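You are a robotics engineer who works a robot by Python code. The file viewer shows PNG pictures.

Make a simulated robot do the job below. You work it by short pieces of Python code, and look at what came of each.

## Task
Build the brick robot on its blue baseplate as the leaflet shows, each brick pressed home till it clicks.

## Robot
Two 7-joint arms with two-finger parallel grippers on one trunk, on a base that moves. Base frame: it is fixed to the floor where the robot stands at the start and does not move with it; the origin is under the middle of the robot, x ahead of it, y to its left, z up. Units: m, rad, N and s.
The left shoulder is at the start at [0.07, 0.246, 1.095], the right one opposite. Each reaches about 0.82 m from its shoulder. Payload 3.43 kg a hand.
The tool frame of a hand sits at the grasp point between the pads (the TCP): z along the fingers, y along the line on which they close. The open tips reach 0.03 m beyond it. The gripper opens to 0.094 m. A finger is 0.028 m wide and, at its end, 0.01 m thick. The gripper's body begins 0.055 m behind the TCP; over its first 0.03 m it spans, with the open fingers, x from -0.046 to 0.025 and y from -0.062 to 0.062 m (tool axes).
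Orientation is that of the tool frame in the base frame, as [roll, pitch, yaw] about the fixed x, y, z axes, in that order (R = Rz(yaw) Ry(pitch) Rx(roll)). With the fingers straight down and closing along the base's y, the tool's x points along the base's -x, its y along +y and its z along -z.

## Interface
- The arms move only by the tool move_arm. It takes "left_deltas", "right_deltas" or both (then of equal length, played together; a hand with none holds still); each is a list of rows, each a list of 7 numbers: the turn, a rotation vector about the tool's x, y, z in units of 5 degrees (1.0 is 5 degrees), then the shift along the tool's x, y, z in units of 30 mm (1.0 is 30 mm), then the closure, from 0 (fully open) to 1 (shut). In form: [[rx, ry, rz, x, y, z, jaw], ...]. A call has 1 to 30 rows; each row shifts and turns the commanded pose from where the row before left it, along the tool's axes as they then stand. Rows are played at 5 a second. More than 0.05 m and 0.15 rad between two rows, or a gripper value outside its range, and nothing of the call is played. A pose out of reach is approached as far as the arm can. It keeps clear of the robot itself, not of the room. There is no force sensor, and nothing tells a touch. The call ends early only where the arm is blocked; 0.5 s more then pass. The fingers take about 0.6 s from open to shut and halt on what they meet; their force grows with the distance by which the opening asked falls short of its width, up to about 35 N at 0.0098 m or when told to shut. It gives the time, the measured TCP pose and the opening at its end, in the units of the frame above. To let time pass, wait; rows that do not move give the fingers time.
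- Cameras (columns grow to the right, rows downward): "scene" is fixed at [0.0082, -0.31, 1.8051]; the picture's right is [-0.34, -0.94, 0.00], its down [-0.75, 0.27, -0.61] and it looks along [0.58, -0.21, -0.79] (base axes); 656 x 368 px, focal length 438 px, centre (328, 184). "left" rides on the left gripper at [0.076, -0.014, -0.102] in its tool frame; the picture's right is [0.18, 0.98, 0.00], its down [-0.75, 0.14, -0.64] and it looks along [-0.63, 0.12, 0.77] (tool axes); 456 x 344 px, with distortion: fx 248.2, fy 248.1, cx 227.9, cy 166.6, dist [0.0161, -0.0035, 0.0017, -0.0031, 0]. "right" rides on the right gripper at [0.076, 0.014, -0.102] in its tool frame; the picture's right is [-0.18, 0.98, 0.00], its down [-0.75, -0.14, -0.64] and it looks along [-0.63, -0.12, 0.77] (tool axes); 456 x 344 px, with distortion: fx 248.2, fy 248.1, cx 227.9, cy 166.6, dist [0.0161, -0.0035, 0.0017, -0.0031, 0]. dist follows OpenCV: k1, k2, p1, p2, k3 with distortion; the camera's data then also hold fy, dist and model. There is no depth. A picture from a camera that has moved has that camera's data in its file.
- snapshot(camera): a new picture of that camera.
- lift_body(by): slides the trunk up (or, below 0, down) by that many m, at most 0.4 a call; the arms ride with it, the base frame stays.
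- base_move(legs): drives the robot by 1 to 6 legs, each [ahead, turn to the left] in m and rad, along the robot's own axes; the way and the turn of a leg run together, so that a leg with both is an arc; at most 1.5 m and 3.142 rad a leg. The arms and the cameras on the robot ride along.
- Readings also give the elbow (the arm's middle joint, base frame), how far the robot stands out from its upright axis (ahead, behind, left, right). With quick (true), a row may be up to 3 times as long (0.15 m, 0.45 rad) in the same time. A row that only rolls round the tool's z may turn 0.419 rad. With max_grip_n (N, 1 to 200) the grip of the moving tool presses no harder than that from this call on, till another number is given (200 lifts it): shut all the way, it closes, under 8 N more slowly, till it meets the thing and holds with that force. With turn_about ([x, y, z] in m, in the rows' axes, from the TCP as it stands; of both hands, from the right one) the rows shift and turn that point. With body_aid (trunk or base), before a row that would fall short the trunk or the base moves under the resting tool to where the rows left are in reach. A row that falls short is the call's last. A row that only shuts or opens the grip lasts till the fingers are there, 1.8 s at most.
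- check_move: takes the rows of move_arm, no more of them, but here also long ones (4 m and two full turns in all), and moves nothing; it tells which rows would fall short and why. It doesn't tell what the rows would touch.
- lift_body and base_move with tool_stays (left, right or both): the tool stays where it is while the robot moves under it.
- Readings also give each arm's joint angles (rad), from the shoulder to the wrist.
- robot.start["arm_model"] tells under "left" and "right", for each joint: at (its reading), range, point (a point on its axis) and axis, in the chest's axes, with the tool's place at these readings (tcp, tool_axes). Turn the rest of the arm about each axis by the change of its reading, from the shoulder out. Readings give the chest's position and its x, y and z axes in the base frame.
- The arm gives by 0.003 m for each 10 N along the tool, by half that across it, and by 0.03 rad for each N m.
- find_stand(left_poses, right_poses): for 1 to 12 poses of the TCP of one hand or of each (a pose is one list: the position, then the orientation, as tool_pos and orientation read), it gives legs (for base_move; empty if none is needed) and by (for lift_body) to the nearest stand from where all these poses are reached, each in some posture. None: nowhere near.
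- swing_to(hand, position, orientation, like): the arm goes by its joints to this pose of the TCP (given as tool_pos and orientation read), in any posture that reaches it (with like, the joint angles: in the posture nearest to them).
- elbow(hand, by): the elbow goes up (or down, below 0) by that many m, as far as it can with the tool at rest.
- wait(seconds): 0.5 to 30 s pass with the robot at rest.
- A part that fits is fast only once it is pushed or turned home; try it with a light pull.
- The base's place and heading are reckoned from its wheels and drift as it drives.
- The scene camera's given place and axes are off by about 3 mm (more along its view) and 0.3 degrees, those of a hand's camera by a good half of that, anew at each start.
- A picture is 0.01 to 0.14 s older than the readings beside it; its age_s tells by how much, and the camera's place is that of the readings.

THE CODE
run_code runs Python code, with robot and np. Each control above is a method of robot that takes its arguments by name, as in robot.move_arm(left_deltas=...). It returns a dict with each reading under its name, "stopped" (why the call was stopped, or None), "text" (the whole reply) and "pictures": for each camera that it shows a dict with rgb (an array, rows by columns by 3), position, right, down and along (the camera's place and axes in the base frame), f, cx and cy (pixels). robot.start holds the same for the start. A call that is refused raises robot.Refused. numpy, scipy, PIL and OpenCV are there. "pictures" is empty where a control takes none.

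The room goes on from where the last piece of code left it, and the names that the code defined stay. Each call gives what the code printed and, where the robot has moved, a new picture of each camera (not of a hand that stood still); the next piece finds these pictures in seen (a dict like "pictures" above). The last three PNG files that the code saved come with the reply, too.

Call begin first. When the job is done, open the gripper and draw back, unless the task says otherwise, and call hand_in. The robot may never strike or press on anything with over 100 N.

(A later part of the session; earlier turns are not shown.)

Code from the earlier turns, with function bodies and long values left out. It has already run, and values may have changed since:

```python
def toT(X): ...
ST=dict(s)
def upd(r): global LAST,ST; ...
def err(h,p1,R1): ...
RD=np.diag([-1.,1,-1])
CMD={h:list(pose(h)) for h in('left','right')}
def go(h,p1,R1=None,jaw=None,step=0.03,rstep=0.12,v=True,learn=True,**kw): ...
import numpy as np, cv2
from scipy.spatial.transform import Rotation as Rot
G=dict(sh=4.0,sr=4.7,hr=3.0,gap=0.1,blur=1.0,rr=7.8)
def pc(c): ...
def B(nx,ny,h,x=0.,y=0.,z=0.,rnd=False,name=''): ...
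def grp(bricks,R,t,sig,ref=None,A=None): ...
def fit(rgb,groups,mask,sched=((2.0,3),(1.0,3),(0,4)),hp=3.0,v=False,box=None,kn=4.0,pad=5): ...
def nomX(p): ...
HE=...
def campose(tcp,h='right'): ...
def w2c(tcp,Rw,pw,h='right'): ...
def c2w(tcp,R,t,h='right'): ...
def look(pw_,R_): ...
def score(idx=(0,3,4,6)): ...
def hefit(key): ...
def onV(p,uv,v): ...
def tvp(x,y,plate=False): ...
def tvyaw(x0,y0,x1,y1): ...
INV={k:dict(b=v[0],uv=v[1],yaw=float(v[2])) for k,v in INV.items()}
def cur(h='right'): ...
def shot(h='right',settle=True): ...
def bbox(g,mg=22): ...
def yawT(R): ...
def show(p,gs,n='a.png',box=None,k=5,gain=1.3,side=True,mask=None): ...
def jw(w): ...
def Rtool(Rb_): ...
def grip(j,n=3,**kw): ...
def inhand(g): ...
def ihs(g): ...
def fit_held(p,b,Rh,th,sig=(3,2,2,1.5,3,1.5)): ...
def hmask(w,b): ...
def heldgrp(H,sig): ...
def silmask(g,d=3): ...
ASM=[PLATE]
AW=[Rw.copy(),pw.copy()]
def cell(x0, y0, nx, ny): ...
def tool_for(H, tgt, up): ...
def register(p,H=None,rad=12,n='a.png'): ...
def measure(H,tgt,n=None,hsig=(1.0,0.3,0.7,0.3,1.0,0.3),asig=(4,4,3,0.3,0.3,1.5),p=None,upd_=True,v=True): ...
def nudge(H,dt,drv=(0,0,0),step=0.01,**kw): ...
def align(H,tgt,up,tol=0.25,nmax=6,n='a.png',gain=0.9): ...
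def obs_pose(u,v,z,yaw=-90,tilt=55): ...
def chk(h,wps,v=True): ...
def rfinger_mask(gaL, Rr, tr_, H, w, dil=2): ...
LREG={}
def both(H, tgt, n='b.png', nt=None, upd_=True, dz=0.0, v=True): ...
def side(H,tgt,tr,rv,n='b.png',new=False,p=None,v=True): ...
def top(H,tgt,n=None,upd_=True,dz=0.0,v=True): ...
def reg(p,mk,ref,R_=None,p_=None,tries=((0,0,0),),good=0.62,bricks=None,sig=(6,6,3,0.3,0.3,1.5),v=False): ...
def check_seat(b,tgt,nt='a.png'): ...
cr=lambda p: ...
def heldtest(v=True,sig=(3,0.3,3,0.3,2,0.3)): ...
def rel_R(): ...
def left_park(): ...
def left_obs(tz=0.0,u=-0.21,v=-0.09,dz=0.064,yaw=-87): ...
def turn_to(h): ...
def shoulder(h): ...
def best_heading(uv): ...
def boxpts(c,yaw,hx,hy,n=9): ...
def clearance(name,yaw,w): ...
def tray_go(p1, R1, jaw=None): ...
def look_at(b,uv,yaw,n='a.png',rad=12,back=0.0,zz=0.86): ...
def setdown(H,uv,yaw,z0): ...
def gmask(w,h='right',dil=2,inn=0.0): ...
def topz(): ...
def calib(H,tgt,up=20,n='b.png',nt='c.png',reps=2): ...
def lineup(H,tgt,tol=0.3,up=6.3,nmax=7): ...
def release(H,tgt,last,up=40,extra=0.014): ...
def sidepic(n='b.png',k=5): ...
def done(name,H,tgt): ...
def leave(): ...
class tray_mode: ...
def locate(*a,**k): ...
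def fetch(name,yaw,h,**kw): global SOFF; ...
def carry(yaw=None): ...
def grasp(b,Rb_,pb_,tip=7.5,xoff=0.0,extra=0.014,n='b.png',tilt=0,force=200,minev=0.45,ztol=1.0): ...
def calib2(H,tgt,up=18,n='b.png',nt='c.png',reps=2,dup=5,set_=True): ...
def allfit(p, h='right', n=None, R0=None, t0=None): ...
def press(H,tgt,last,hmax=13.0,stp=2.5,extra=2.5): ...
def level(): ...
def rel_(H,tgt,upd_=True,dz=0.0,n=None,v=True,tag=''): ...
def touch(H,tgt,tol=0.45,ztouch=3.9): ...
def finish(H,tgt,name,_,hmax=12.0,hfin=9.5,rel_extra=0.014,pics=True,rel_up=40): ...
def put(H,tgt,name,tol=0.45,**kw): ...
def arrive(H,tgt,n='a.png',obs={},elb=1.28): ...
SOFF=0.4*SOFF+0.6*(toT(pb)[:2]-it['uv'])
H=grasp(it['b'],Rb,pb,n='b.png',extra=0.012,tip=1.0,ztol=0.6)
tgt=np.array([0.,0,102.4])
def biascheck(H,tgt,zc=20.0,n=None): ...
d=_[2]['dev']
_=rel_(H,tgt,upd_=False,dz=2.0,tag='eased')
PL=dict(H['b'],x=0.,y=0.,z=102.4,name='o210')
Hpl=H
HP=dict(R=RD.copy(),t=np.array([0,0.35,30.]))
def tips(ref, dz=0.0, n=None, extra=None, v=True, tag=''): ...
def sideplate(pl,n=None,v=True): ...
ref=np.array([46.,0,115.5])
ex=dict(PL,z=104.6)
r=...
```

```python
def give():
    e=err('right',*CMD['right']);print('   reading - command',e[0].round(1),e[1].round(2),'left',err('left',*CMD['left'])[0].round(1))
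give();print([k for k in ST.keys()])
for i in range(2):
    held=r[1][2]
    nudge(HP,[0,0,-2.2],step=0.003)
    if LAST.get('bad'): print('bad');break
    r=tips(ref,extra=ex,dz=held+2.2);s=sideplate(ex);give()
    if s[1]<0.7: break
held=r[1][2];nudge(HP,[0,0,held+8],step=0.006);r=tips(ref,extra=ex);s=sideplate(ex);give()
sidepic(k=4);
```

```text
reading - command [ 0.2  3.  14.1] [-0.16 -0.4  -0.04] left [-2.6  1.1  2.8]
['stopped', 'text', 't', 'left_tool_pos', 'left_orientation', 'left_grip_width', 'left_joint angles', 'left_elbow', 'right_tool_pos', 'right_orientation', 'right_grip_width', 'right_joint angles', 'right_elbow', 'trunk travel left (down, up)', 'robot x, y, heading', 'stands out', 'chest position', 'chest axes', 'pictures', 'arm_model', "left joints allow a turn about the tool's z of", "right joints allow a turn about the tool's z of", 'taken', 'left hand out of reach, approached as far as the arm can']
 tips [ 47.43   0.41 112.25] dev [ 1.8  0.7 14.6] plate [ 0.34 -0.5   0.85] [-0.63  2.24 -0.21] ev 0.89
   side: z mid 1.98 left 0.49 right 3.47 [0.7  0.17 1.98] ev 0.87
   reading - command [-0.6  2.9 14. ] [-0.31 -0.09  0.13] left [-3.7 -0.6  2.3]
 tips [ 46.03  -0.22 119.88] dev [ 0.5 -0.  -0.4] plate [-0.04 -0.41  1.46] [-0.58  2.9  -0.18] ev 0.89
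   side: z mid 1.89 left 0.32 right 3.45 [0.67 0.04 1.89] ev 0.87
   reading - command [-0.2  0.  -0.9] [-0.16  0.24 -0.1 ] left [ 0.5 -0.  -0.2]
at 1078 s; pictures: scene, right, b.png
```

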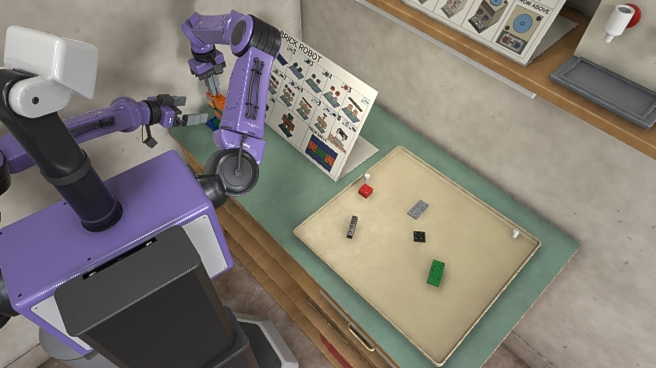

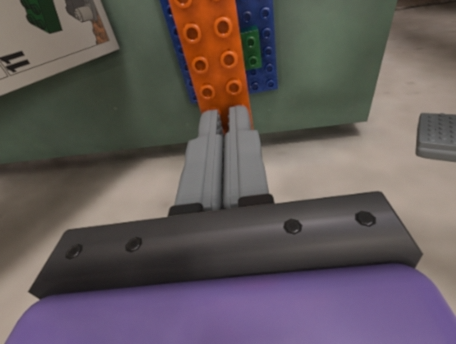

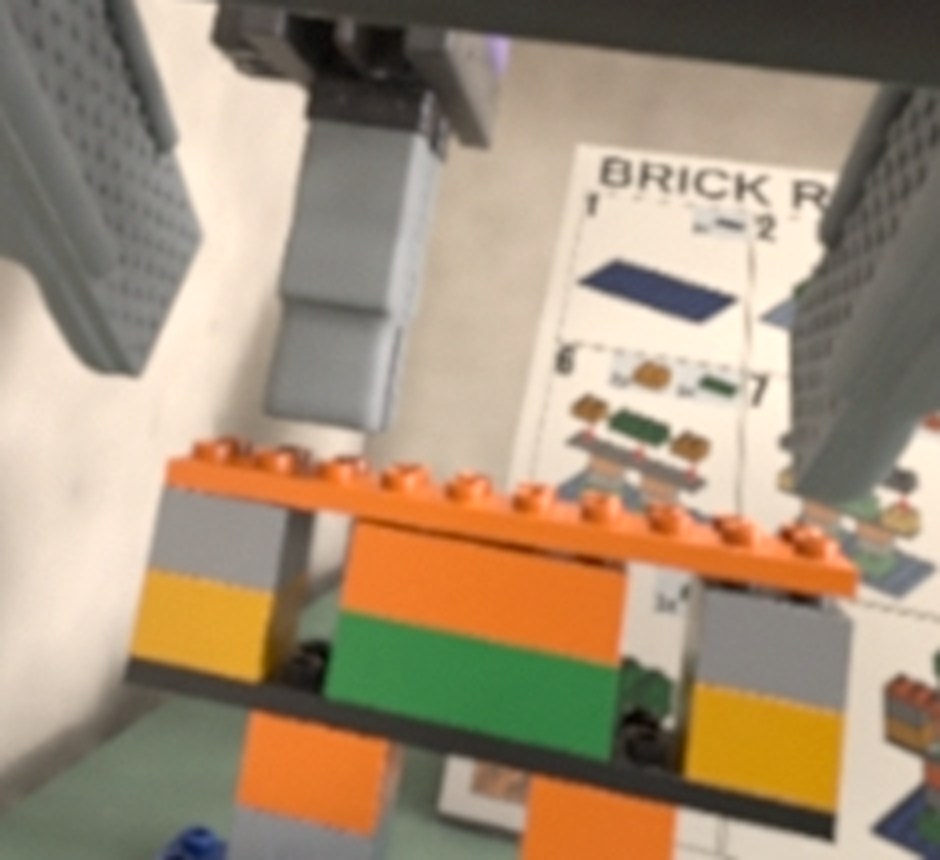

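```python
def pressat(x,hmax,stop,ztip=113.0,z0=None):
    global r,s,ref
    ref=np.array([float(x),0,ztip])
    go('right',*tool_for(HP,ref,10),learn=False,v=False,step=0.015)
    r=tips(ref,extra=ex);AW[0],AW[1]=r[4]
    go('right',*tool_for(HP,ref,3.5),learn=False,v=False,step=0.006)
    r=tips(ref,extra=ex);AW[0],AW[1]=r[4]
    for i in range(12):
        held=max(r[1][2],0)
        if held>hmax-1.5: break
        nudge(HP,[0,0,-2.5],step=0.003)
        if LAST.get('bad'): print('bad');break
        r=tips(ref,extra=ex,dz=held+2.2*(i>0));s=sideplate(ex)
        if stop(s,r[1][2]): break
    nudge(HP,[0,0,max(r[1][2],0)+8],step=0.006);r=tips(ref,extra=ex);s=sideplate(ex)
ex=dict(PL,z=104.0)
nudge(HP,[0,0,6]);pressat(-46,19,lambda s,h:s[2]<0.6,ztip=114.5)
sidepic(k=4);
```

```text
tips [-45.51   0.3  123.87] dev [ 0.5  0.3 -0.6] plate [-0.08 -0.03  2.28] [0.09 0.91 0.12] ev 0.9
 tips [-45.93   0.49 118.21] dev [-0.2  0.6  0.1] plate [-0.37  0.11  2.24] [0.41 1.41 0.17] ev 0.89
 tips [-46.6   -0.37 116.  ] dev [-0.9 -0.7  0.2] plate [-0.1  -0.14  2.91] [-0.24  0.57  0.04] ev 0.9
   side: z mid 1.97 left 0.41 right 3.52 [0.37 0.23 1.97] ev 0.87
 tips [-46.1   -0.06 114.98] dev [-0.4 -0.4  1.7] plate [-0.19 -0.06  2.55] [0.5  0.95 0.07] ev 0.89
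   side: z mid 1.95 left 0.32 right 3.57 [0.3  0.16 1.95] ev 0.87
 tips [-46.11  -0.04 114.94] dev [-0.4 -0.4  4.1] plate [-0.19 -0.03  2.27] [0.43 1.07 0.1 ] ev 0.9
   side: z mid 1.95 left 0.37 right 3.54 [0.27 0.08 1.95] ev 0.87
 tips [-46.08  -0.11 114.43] dev [-0.4 -0.4  6.1] plate [-0.11 -0.12  1.95] [0.59 1.03 0.06] ev 0.9
   side: z mid 1.89 left 0.47 right 3.31 [0.36 0.36 1.89] ev 0.87
 tips [-46.11  -0.18 114.23] dev [-0.4 -0.5  8.4] plate [-0.09 -0.16  1.78] [0.57 1.15 0.07] ev 0.9
   side: z mid 1.76 left 0.51 right 3.01 [0.38 0.35 1.76] ev 0.87
 tips [-46.03  -0.23 113.3 ] dev [-0.3 -0.5 10. ] plate [ 0.2  -0.16  2.27] [ 0.62 -0.06  0.14] ev 0.9
   side: z mid 1.49 left 0.59 right 2.39 [0.42 0.15 1.49] ev 0.86
 tips [-46.01  -0.25 111.7 ] dev [-0.4 -0.5 10.9] plate [ 0.67 -0.39  1.16] [ 0.16 -1.17  0.1 ] ev 0.89
   side: z mid 0.73 left 0.78 right 0.67 [0.51 0.34 0.73] ev 0.85
 tips [-45.97  -0.29 111.08] dev [-0.4 -0.5 12.8] plate [ 0.65 -0.4   0.38] [ 0.2  -1.08  0.12] ev 0.88
   side: z mid 0.43 left 0.85 right 0.02 [0.49 0.12 0.43] ev 0.85
 tips [-45.81   0.63 119.66] dev [-0.1  0.3  0.6] plate [ 0.33 -0.38 -0.09] [-0.33 -0.49  0.04] ev 0.89
   side: z mid 0.34 left 0.76 right -0.07 [0.49 0.01 0.34] ev 0.85
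at 1092 s; pictures: scene, right, b.png
```

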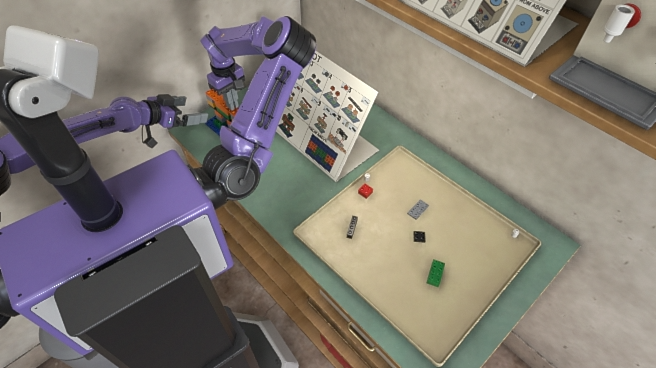

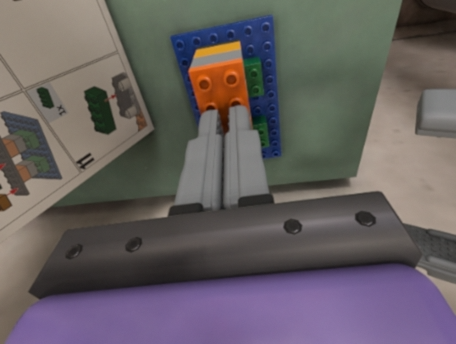

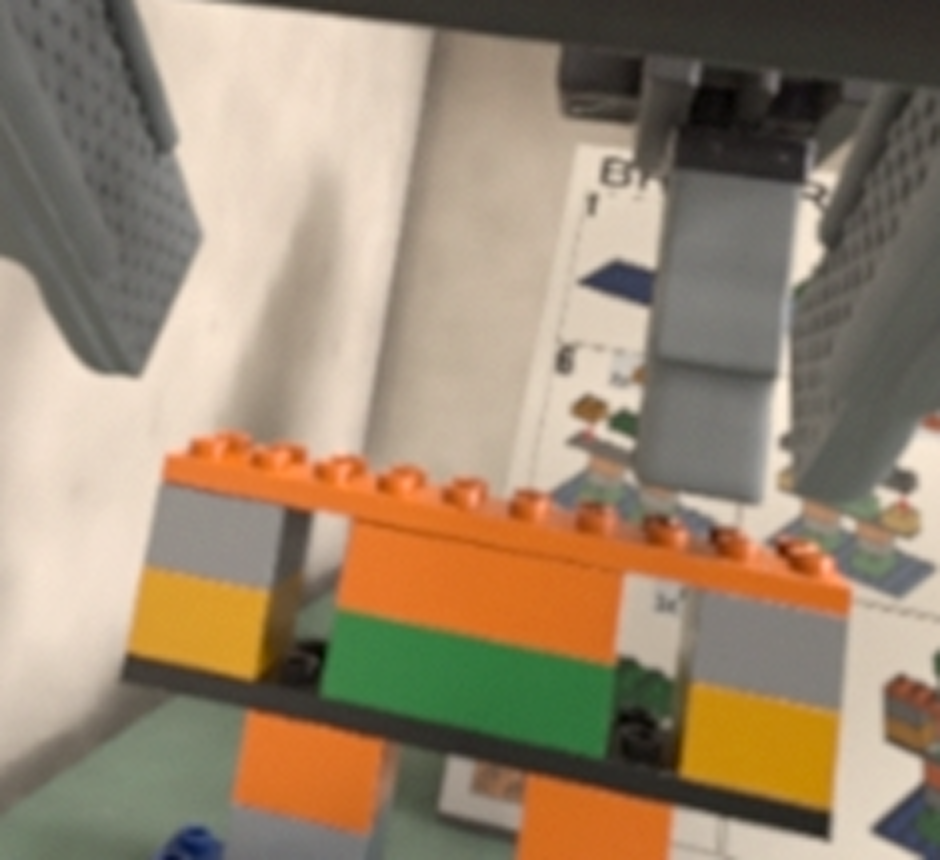

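```python
ex=dict(PL,z=102.7)
nudge(HP,[0,0,6]);pressat(40,17,lambda s,h:False,ztip=112.0)
sidepic('a.png',k=4)
nudge(HP,[0,0,6]);pressat(-8,19,lambda s,h:False,ztip=111.5)
sidepic(k=4);
```

```text
tips [ 40.67  -0.86 122.14] dev [ 0.7 -0.8  0.1] plate [-0.19 -0.41  0.78] [-0.72  1.63 -0.11] ev 0.89
 tips [ 39.77  -0.39 114.02] dev [-0.2 -0.4 -1.5] plate [ 0.04 -0.46  0.53] [-0.55  1.12 -0.12] ev 0.89
 tips [ 39.85  -0.59 112.71] dev [ 0.  -0.1  1.2] plate [ 0.08 -0.5   0.39] [-0.75  1.19 -0.15] ev 0.89
   side: z mid 0.30 left 0.69 right -0.09 [ 0.64 -0.09  0.3 ] ev 0.85
 tips [ 40.03  -0.51 112.48] dev [ 0.2 -0.   3.5] plate [ 0.09 -0.38  0.55] [-0.54  1.7  -0.18] ev 0.89
   side: z mid 0.30 left 0.68 right -0.09 [0.8  0.05 0.3 ] ev 0.85
 tips [ 40.13  -0.61 112.56] dev [ 0.3 -0.1  6. ] plate [ 0.32 -0.52  0.44] [-0.4   1.44 -0.21] ev 0.89
   side: z mid 0.34 left 0.65 right 0.03 [0.62 0.31 0.34] ev 0.85
 tips [ 40.22  -0.51 112.35] dev [0.3 0.1 8.3] plate [ 0.43 -0.51  0.13] [-0.26  1.46 -0.12] ev 0.89
   side: z mid 0.32 left 0.67 right -0.03 [0.7  0.07 0.32] ev 0.85
 tips [ 40.33  -0.55 112.19] dev [ 0.5  0.  10.7] plate [ 0.55 -0.49  0.02] [-0.03  1.42 -0.13] ev 0.89
   side: z mid 0.35 left 0.71 right -0.01 [0.75 0.04 0.35] ev 0.85
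 tips [ 40.24  -0.54 112.41] dev [ 0.4  0.1 13.4] plate [ 0.52 -0.59  0.21] [-0.53  1.21 -0.24] ev 0.89
   side: z mid 0.25 left 0.53 right -0.03 [0.74 0.01 0.25] ev 0.85
 tips [ 40.32  -0.4  112.11] dev [ 0.5  0.2 15.6] plate [ 0.56 -0.4  -0.01] [-0.53  1.41 -0.23] ev 0.89
   side: z mid 0.25 left 0.49 right 0.02 [0.67 0.02 0.25] ev 0.85
 tips [ 39.17   0.19 120.39] dev [-0.6  0.6  0.3] plate [ 0.18 -0.39 -0.22] [-1.08  0.84 -0.2 ] ev 0.89
   side: z mid 0.23 left 0.45 right 0.02 [ 0.6  -0.02  0.23] ev 0.86
 tips [ -9.94  -0.81 122.76] dev [-1.9 -0.8  1.3] plate [ 0.08 -0.41 -0.36] [-0.7   0.58 -0.12] ev 0.89
 tips [ -7.26   0.05 115.14] dev [0.7 0.1 0.1] plate [ 0.14 -0.48 -0.48] [-0.8   0.32 -0.09] ev 0.88
 tips [ -6.46  -0.98 112.91] dev [ 0.8 -0.9  0.3] plate [ 0.08 -0.49 -0.61] [-0.49  0.7  -0.1 ] ev 0.88
   side: z mid 0.26 left 0.45 right 0.07 [0.52 0.02 0.26] ev 0.85
 tips [ -5.99  -0.53 112.2 ] dev [ 1.2 -0.4  2.1] plate [ 0.18 -0.45 -0.75] [-0.66  0.86 -0.11] ev 0.89
   side: z mid 0.25 left 0.51 right 0.00 [0.51 0.06 0.25] ev 0.84
 tips [ -5.94  -0.67 112.31] dev [ 1.2 -0.5  4.7] plate [ 0.14 -0.49 -0.64] [-0.39  1.13 -0.13] ev 0.88
   side: z mid 0.26 left 0.51 right 0.02 [0.58 0.06 0.26] ev 0.84
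 tips [ -5.85  -0.73 112.11] dev [ 1.3 -0.6  7. ] plate [ 0.3  -0.58 -0.47] [-0.03  0.83 -0.12] ev 0.88
   side: z mid 0.26 left 0.48 right 0.03 [0.65 0.08 0.26] ev 0.85
 tips [ -5.81  -0.56 112.21] dev [ 1.4 -0.3  9.6] plate [ 0.3  -0.65 -0.64] [-0.63  1.02 -0.19] ev 0.88
   side: z mid 0.29 left 0.54 right 0.03 [0.65 0.15 0.29] ev 0.85
 tips [ -5.86  -0.6  112.42] dev [ 1.3 -0.4 12.3] plate [ 0.22 -0.64 -0.54] [-0.44  1.19 -0.17] ev 0.88
   side: z mid 0.28 left 0.47 right 0.08 [0.55 0.03 0.28] ev 0.84
 tips [ -5.81  -0.67 112.16] dev [ 1.3 -0.4 14.5] plate [ 0.31 -0.74 -0.66] [-0.51  1.   -0.23] ev 0.88
   side: z mid 0.30 left 0.56 right 0.04 [0.52 0.14 0.3 ] ev 0.84
 tips [ -5.77  -0.72 112.29] dev [ 1.3 -0.5 17.2] plate [ 0.31 -0.83 -0.6 ] [-0.33  1.16 -0.33] ev 0.88
   side: z mid 0.34 left 0.57 right 0.11 [0.52 0.01 0.34] ev 0.84
 tips [ -5.59  -0.67 112.16] dev [ 1.5 -0.4 19.5] plate [ 0.5  -0.71 -0.72] [-0.35  1.16 -0.22] ev 0.88
   side: z mid 0.28 left 0.54 right 0.02 [0.47 0.09 0.28] ev 0.84
 tips [ -5.85   0.52 120.3 ] dev [1.4 0.6 0.1] plate [ 0.08 -0.32 -0.89] [-1.05  0.86 -0.19] ev 0.89
   side: z mid 0.17 left 0.43 right -0.08 [ 0.35 -0.03  0.17] ev 0.85
at 1120 s; pictures: scene, right, a.png, b.png
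```

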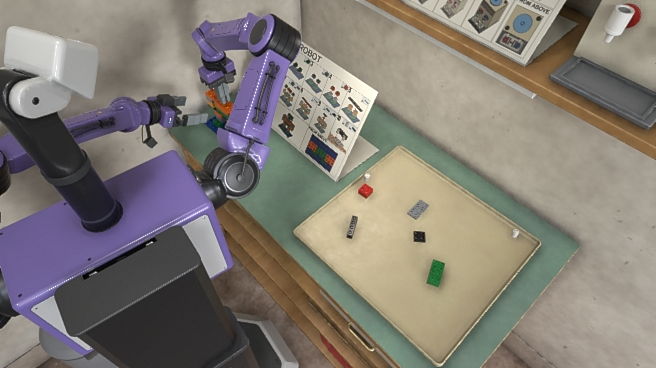

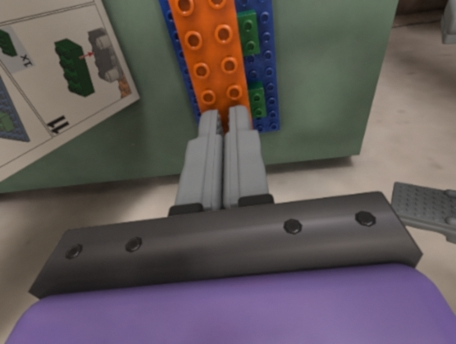

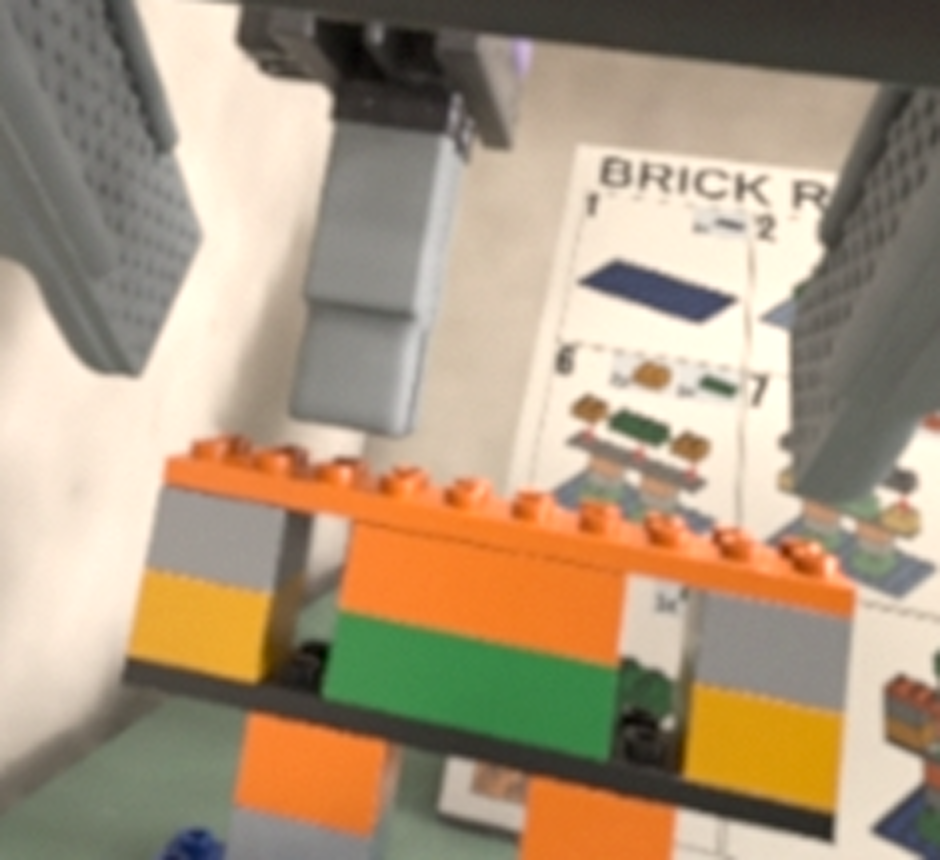

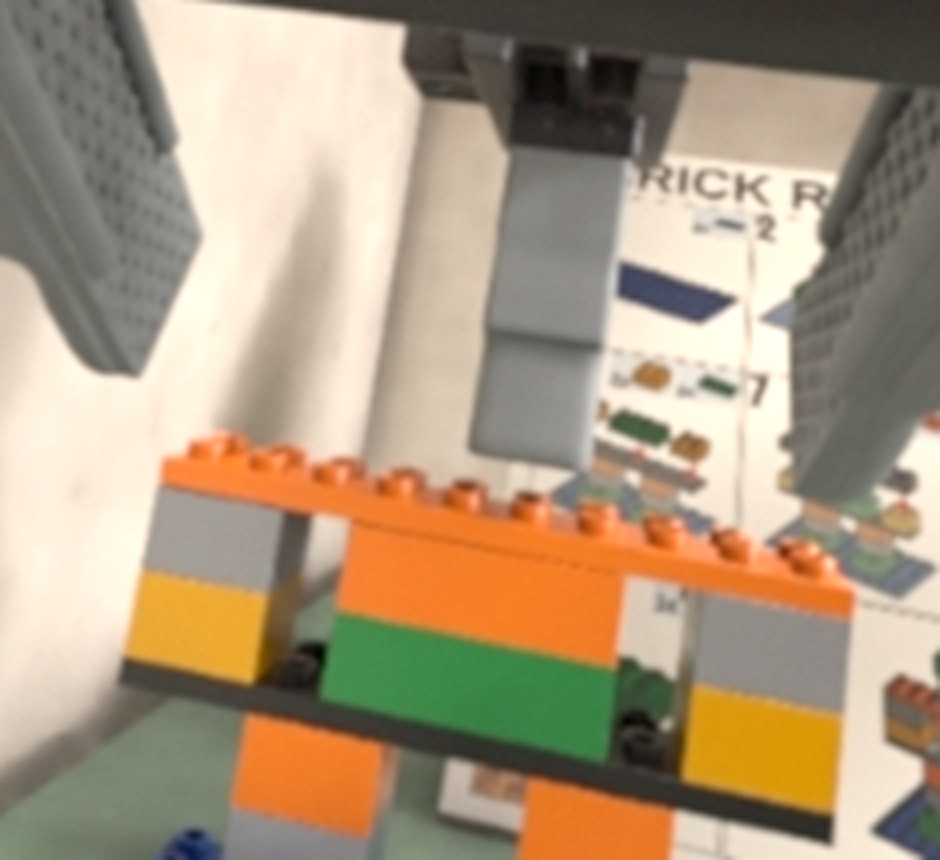

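```python
from scipy.ndimage import map_coordinates
def seam(z,x0,x1,y=15.9,p=None,ch=0,nimg=3,R0=None,t0=None):
    # mean brightness profile across a horizontal seam of the build's front face; returns the width of the dark line in mm
    R0=LREG['R'] if R0 is None else R0;t0=LREG['t'] if t0 is None else t0
    ims=[shot('left',settle=False)['rgb'].astype(float) for _ in range(nimg)] if p is None else p
    im=(np.mean(ims,0)/255)**2.2;zs=np.arange(-4,4.01,0.25);xs=np.linspace(x0,x1,60)
    pr=[]
    for dz in zs:
        P=np.array([pcl(R0@np.array([x,y,z+dz])+t0) for x in xs]);pr.append([map_coordinates(im[...,c],[P[:,1],P[:,0]],order=1).mean() for c in range(3)])
    return zs,np.array(pr),ims
pcl=lambda X: pc(X)
def seamw(ims=None):
    out=[]
    for a,b in ((10,30),(-10,10),(-30,-10)):
        zs,pr,ims=seam(102.4,a,b,p=ims);v=pr[:,0];m=abs(zs)>2.6;c=np.polyfit(zs[m],v[m],1);out.append(round(float(((1-v/np.polyval(c,zs))[~m]).sum()*0.25),3))
    return out
sideplate(ex);print('seam',seamw())
nudge(HP,[0,0,6]);pressat(46,20,lambda s,h:False,ztip=112.0);print('seam',seamw())
sidepic(k=4);
```

```text
side: z mid 0.21 left 0.47 right -0.05 [0.36 0.08 0.21] ev 0.85
seam [0.452, 0.4, 0.242]
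 tips [ 47.5    0.78 120.25] dev [ 1.5  0.8 -1.7] plate [ 0.12 -0.22 -0.12] [-0.8   0.61 -0.21] ev 0.89
 tips [ 45.77  -0.39 114.96] dev [-0.2 -0.3 -0.5] plate [-0.13 -0.25  0.09] [-0.91  1.42 -0.22] ev 0.89
 tips [ 45.99  -0.56 112.68] dev [ 0.2 -0.2  0.2] plate [-0.06 -0.2   0.13] [-1.04  1.49 -0.22] ev 0.88
   side: z mid 0.20 left 0.54 right -0.14 [ 0.66 -0.14  0.2 ] ev 0.86
 tips [ 46.08  -0.36 112.24] dev [0.3 0.1 2.3] plate [ 0.18 -0.3   0.18] [-0.72  1.61 -0.1 ] ev 0.88
   side: z mid 0.26 left 0.60 right -0.09 [0.52 0.08 0.26] ev 0.86
 tips [ 46.11  -0.43 112.3 ] dev [0.3 0.  4.8] plate [ 0.12 -0.28  0.47] [-0.66  1.86 -0.18] ev 0.88
   side: z mid 0.23 left 0.52 right -0.05 [0.57 0.17 0.23] ev 0.85
 tips [ 46.11  -0.5  112.35] dev [ 0.3 -0.   7.4] plate [ 0.   -0.27  0.83] [-0.15  2.17 -0.11] ev 0.88
   side: z mid 0.24 left 0.56 right -0.09 [ 0.51 -0.04  0.24] ev 0.85
 tips [ 46.15  -0.59 112.32] dev [ 0.3 -0.1  9.9] plate [ 0.12 -0.32  0.64] [-0.42  2.08 -0.31] ev 0.88
   side: z mid 0.22 left 0.55 right -0.10 [ 0.65 -0.08  0.22] ev 0.85
 tips [ 46.25  -0.6  112.02] dev [ 0.4 -0.1 12.1] plate [ 0.2  -0.34  0.35] [-0.28  2.2  -0.28] ev 0.88
   side: z mid 0.32 left 0.62 right 0.02 [0.56 0.19 0.32] ev 0.86
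 tips [ 46.25  -0.54 112.06] dev [ 0.4  0.  14.6] plate [ 0.3  -0.35  0.22] [-0.68  1.92 -0.24] ev 0.88
   side: z mid 0.27 left 0.55 right -0.02 [0.6  0.05 0.27] ev 0.85
 tips [ 46.27  -0.6  111.62] dev [ 0.4 -0.1 16.7] plate [ 0.21 -0.35  0.18] [-0.35  2.2  -0.26] ev 0.88
   side: z mid 0.06 left 0.02 right 0.11 [ 0.71 -0.06  0.06] ev 0.85
 tips [ 46.52  -0.66 111.59] dev [ 0.7 -0.1 19.1] plate [ 0.33 -0.56  0.45] [-0.54  2.62 -0.13] ev 0.88
   side: z mid 0.04 left -0.01 right 0.09 [0.71 0.01 0.04] ev 0.84
 tips [ 46.05  -2.38 121.06] dev [ 0.3 -2.   1.5] plate [-0.11 -0.37  0.14] [-0.8   1.76 -0.07] ev 0.88
   side: z mid -0.01 left -0.13 right 0.11 [ 0.6  -0.05 -0.01] ev 0.86
seam [0.12, 0.094, 0.104]
at 1134 s; pictures: scene, right, b.png
```

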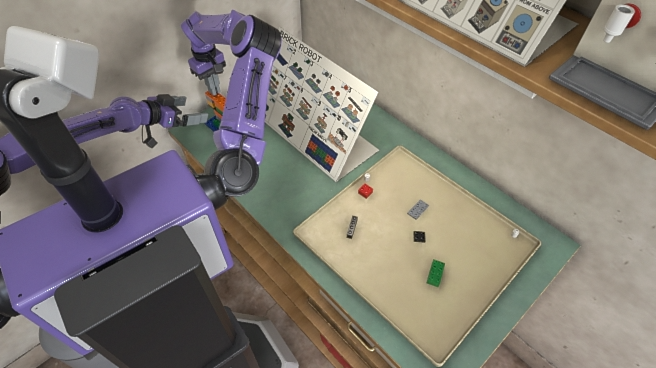

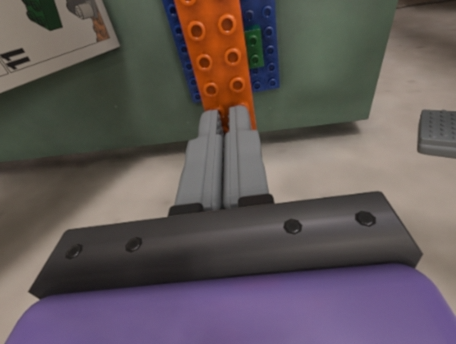

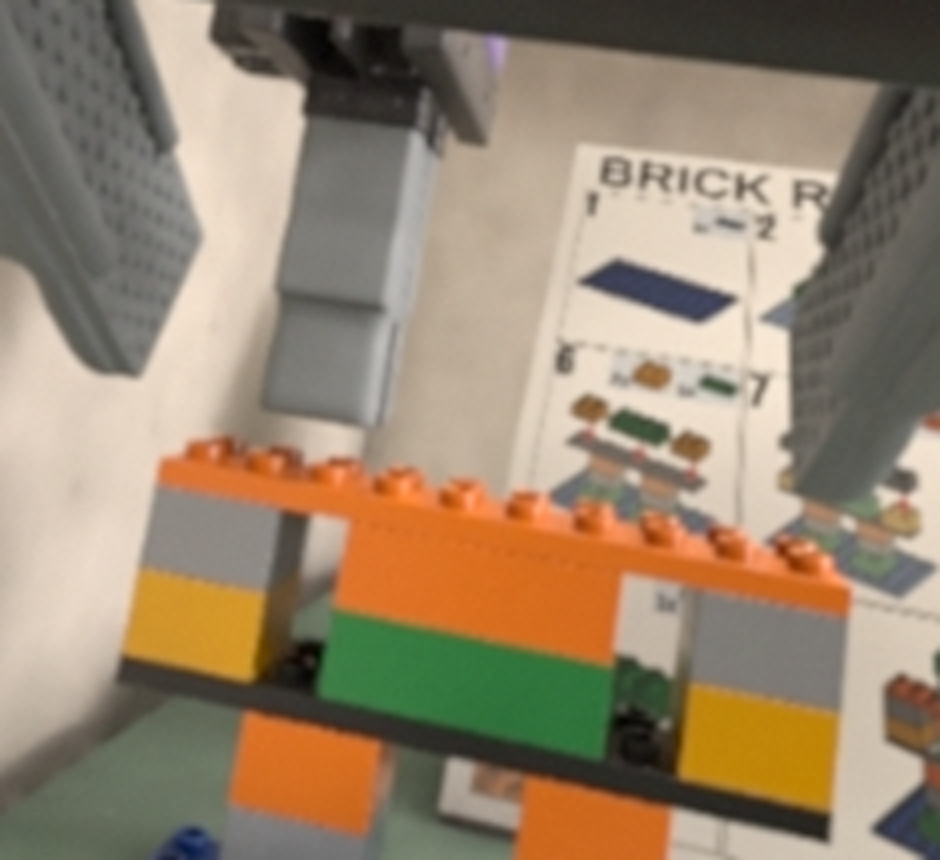

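```python
nudge(HP,[0,0,6]);pressat(-42,20,lambda s,h:False,ztip=111.6);print('seam',seamw())
sidepic(k=4);
```

```text
tips [-44.82   0.4  121.99] dev [-2.8  0.4  0.4] plate [-0.06 -0.01  0.83] [-0.19 -0.47  0.09] ev 0.89
 tips [-41.16   0.15 115.06] dev [ 0.6  0.2 -0.1] plate [ 0.31 -0.22  0.79] [-0.52 -1.13  0.06] ev 0.89
 tips [-41.12   0.01 113.96] dev [-0.2 -0.1  1.3] plate [ 0.35 -0.32  1.67] [-0.59 -1.55 -0.04] ev 0.89
   side: z mid 0.08 left -0.06 right 0.23 [ 0.58 -0.04  0.08] ev 0.85
 tips [-41.05  -0.19 112.12] dev [-0.1 -0.3  2. ] plate [ 0.3  -0.26  0.6 ] [-0.46 -0.89  0.05] ev 0.89
   side: z mid 0.08 left -0.11 right 0.26 [ 0.56 -0.09  0.08] ev 0.85
 tips [-41.04  -0.31 112.  ] dev [-0.1 -0.4  4.4] plate [ 0.29 -0.17  0.35] [-0.41 -0.7   0.12] ev 0.89
   side: z mid 0.09 left -0.06 right 0.23 [0.65 0.01 0.09] ev 0.85
 tips [-40.96  -0.36 111.88] dev [-0.  -0.4  6.7] plate [ 0.35 -0.34  0.81] [-0.27 -0.96  0.07] ev 0.89
   side: z mid 0.14 left 0.05 right 0.24 [0.56 0.23 0.14] ev 0.85
 tips [-40.96  -0.41 111.77] dev [-0.  -0.4  9.1] plate [ 0.34 -0.37  0.52] [-0.13 -0.82  0.04] ev 0.89
   side: z mid 0.10 left -0.04 right 0.24 [ 0.48 -0.02  0.1 ] ev 0.84
 tips [-40.95  -0.4  111.7 ] dev [-0.  -0.4 11.6] plate [ 0.33 -0.42  0.32] [-0.18 -0.7   0.03] ev 0.89
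   side: z mid 0.09 left -0.03 right 0.21 [0.64 0.04 0.09] ev 0.85
 tips [-40.88  -0.41 111.37] dev [ 0.  -0.4 13.7] plate [ 0.38 -0.34  0.36] [-0.12 -0.96  0.06] ev 0.89
   side: z mid 0.04 left 0.10 right -0.03 [0.4  0.08 0.04] ev 0.84
 tips [-40.88  -0.39 111.34] dev [ 0.  -0.3 16.2] plate [ 0.39 -0.26  0.12] [-0.17 -0.82  0.11] ev 0.89
   side: z mid 0.02 left 0.03 right 0.01 [ 0.56 -0.1   0.02] ev 0.84
 tips [-40.9   -0.32 111.42] dev [-0.  -0.3 18.8] plate [ 0.43 -0.23  0.9 ] [-0.29 -1.38  0.1 ] ev 0.89
   side: z mid 0.04 left 0.04 right 0.04 [0.42 0.14 0.04] ev 0.84
 tips [-40.29   0.08 120.8 ] dev [0.7 0.  1.4] plate [ 0.35 -0.26 -0.02] [-0.52 -0.7   0.03] ev 0.88
   side: z mid 0.06 left 0.06 right 0.05 [ 0.49 -0.03  0.06] ev 0.85
seam [0.092, 0.105, 0.063]
at 1149 s; pictures: scene, right, b.png
```

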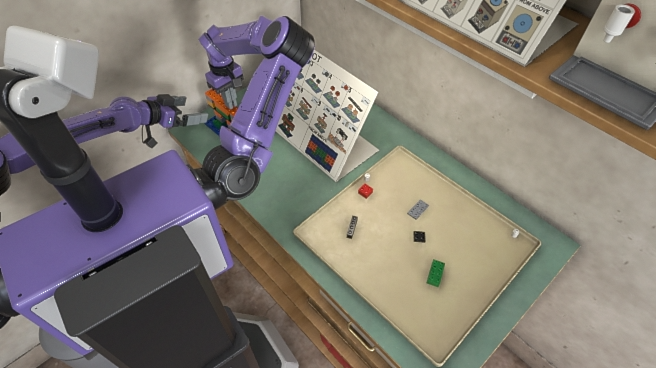

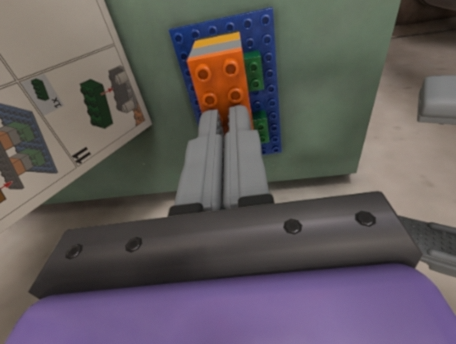

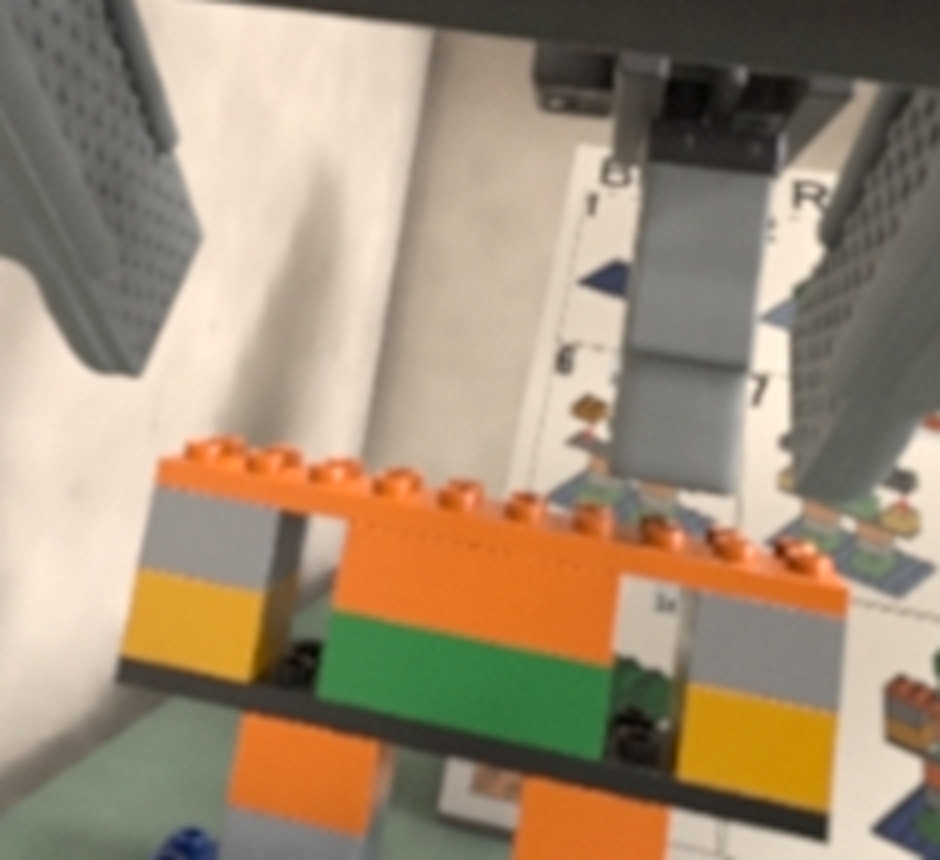

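```python
nudge(HP,[0,0,6]);pressat(28,21,lambda s,h:False,ztip=111.6);print('seam',seamw())
nudge(HP,[0,0,30]);sidepic(k=4);done('o210',Hpl,tgt);print(topz())
```

```text
tips [ 30.34  -0.09 123.96] dev [ 2.4 -0.1  2.4] plate [-0.07 -0.23 -0.1 ] [-0.72  1.2  -0.15] ev 0.89
 tips [ 27.35  -0.62 114.52] dev [-0.6 -0.6 -0.6] plate [-0.06 -0.26 -0.6 ] [-0.6   1.85 -0.15] ev 0.88
 tips [ 27.42  -0.81 112.37] dev [ 0.1 -0.2  0.4] plate [ 0.06 -0.31 -0.53] [-0.93  1.33 -0.17] ev 0.88
   side: z mid -0.06 left 0.00 right -0.13 [ 0.64  0.03 -0.06] ev 0.84
 tips [ 27.44  -0.57 112.04] dev [0.  0.1 2.5] plate [ 0.19 -0.3  -0.26] [-0.45  1.37 -0.11] ev 0.89
   side: z mid -0.10 left -0.08 right -0.12 [ 0.42 -0.01 -0.1 ] ev 0.84
 tips [ 27.49  -0.65 111.88] dev [0.1 0.1 4.9] plate [ 0.15 -0.34 -0.18] [-0.56  1.48 -0.06] ev 0.89
   side: z mid -0.01 left 0.06 right -0.08 [ 0.56  0.11 -0.01] ev 0.84
 tips [ 27.46  -0.75 112.  ] dev [ 0.  -0.   7.5] plate [ 0.17 -0.42 -0.1 ] [-0.44  1.34 -0.05] ev 0.89
   side: z mid 0.04 left 0.10 right -0.01 [0.5  0.14 0.04] ev 0.84
 tips [ 27.55  -0.78 112.07] dev [ 0.1 -0.1 10.1] plate [ 0.2  -0.45  0.01] [-0.38  1.59 -0.04] ev 0.88
   side: z mid -0.02 left 0.02 right -0.07 [ 0.57  0.07 -0.02] ev 0.84
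 tips [ 27.56  -0.77 111.93] dev [ 0.1 -0.  12.4] plate [ 0.11 -0.41 -0.  ] [-0.48  1.84 -0.12] ev 0.88
   side: z mid -0.06 left 0.08 right -0.20 [ 0.65  0.03 -0.06] ev 0.84
 tips [ 27.82  -0.81 111.96] dev [ 0.3 -0.  14.9] plate [ 0.35 -0.45 -0.05] [-0.45  2.09 -0.19] ev 0.88
   side: z mid -0.04 left -0.01 right -0.07 [ 0.63 -0.05 -0.04] ev 0.84
 tips [ 27.92  -0.74 111.66] dev [ 0.4  0.  17.1] plate [ 0.53 -0.37 -0.39] [-0.29  1.84 -0.08] ev 0.88
   side: z mid -0.04 left 0.03 right -0.11 [ 0.57  0.   -0.04] ev 0.84
 tips [ 27.93  -0.68 111.83] dev [ 0.4  0.1 19.8] plate [ 0.54 -0.36 -0.35] [-0.5   2.02 -0.15] ev 0.88
   side: z mid -0.07 left -0.07 right -0.06 [ 0.62 -0.   -0.07] ev 0.84
 tips [ 27.12  -1.42 119.94] dev [-0.3 -0.8  0.1] plate [-0.04 -0.23 -0.58] [-0.73  1.6  -0.11] ev 0.89
   side: z mid -0.12 left -0.17 right -0.07 [ 0.5  -0.1  -0.12] ev 0.84
seam [0.059, 0.104, 0.078]
108.80000000000001
at 1166 s; pictures: scene, right, b.png
```

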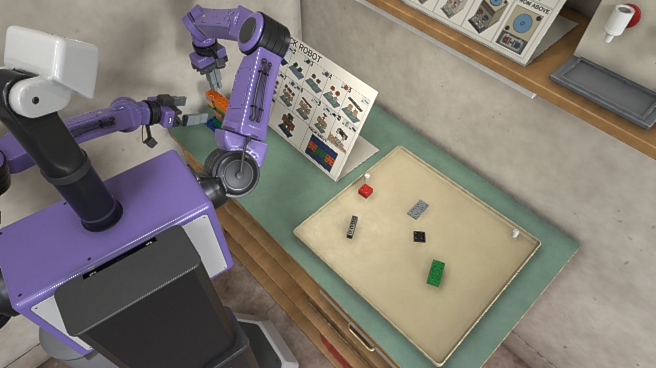

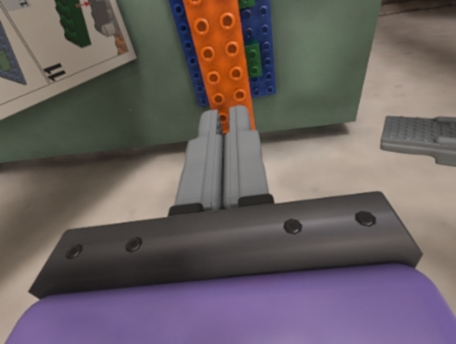

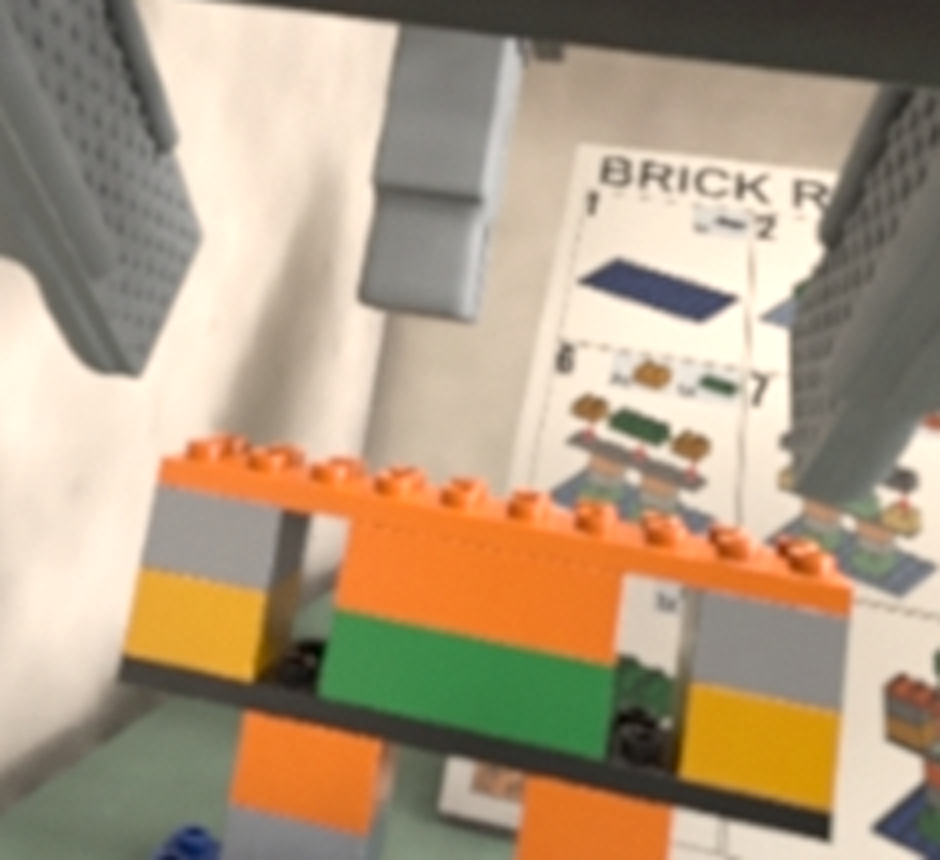

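```python
grip(jw(0.046),3);leave();print(clearance('k22',42,0.044),clearance('k22',132,0.044))
turn_to(-55);it=INV['k22']
Rb,pb,o=look_at(it['b'],it['uv']+SOFF,42,rad=12,zz=0.85)
```

```text
left T [-0.205 -0.253  1.   ] err [-1.8 -3.  -0.9] [ 0.12 -0.08  0.13] elbow [-0.28 -0.73  1.17] q [ 1.99  0.8   1.16  2.2  -1.13 -0.32 -0.13]
(np.float64(20.9), 'gr24') (np.float64(44.3), 'gr24')
base [-0.619 -0.343] hd -55.3
right T [-0.872  0.264  0.85 ] err [-1.1 -1.2  1.3] [ 0.14 -0.1  -0.28] elbow [-1.04 -0.03  1.03] q [2.3  1.95 0.87 1.86 0.67 2.   0.78]
seen [-0.8738  0.2632  0.7668] yaw 40.3 ev 0.57 shift [-0.0016 -0.0005]
at 1181 s; pictures: scene, right, left, a.png
```

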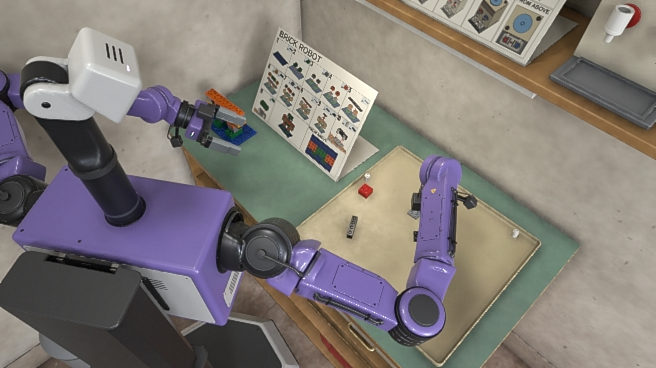

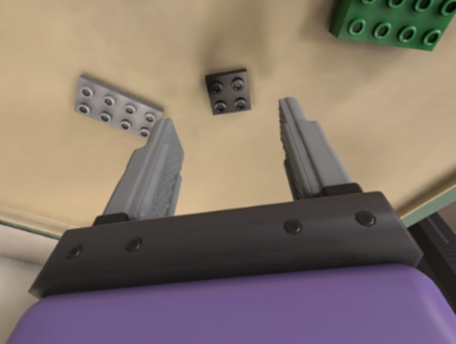

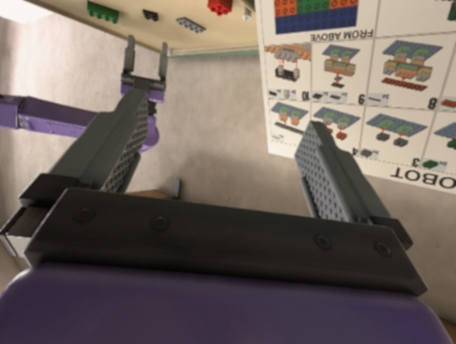

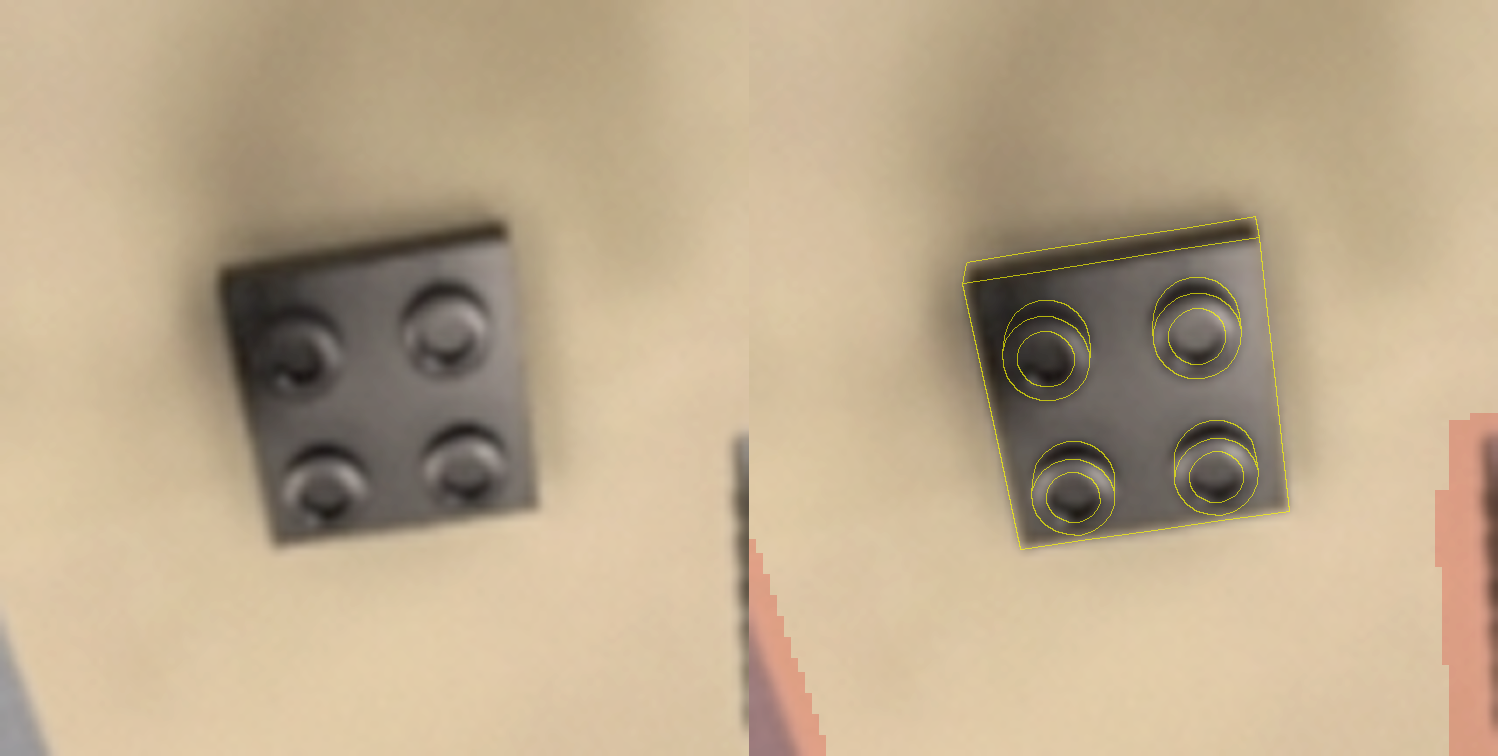

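```python
SOFF=0.4*SOFF+0.6*(toT(pb)[:2]-it['uv'])
H=grasp(it['b'],Rb,pb,n='b.png',extra=0.012,tip=1.6,ztol=0.6,minev=0.2)
```

```text
before grip [ 0.96 -0.6  30.93] [ 0.05  0.16 -0.42] ev 0.3 T [-0.8748  0.2626  0.7669]
before grip [ 0.08 -0.39 31.31] [0.07 0.14 0.15] ev 0.28 T [-0.8746  0.263   0.7672]
held [-0.97  0.39 32.42] [0.2  0.03 0.05] ev 0.94 w 0.031
at 1189 s; pictures: scene, right, a.png, b.png
```

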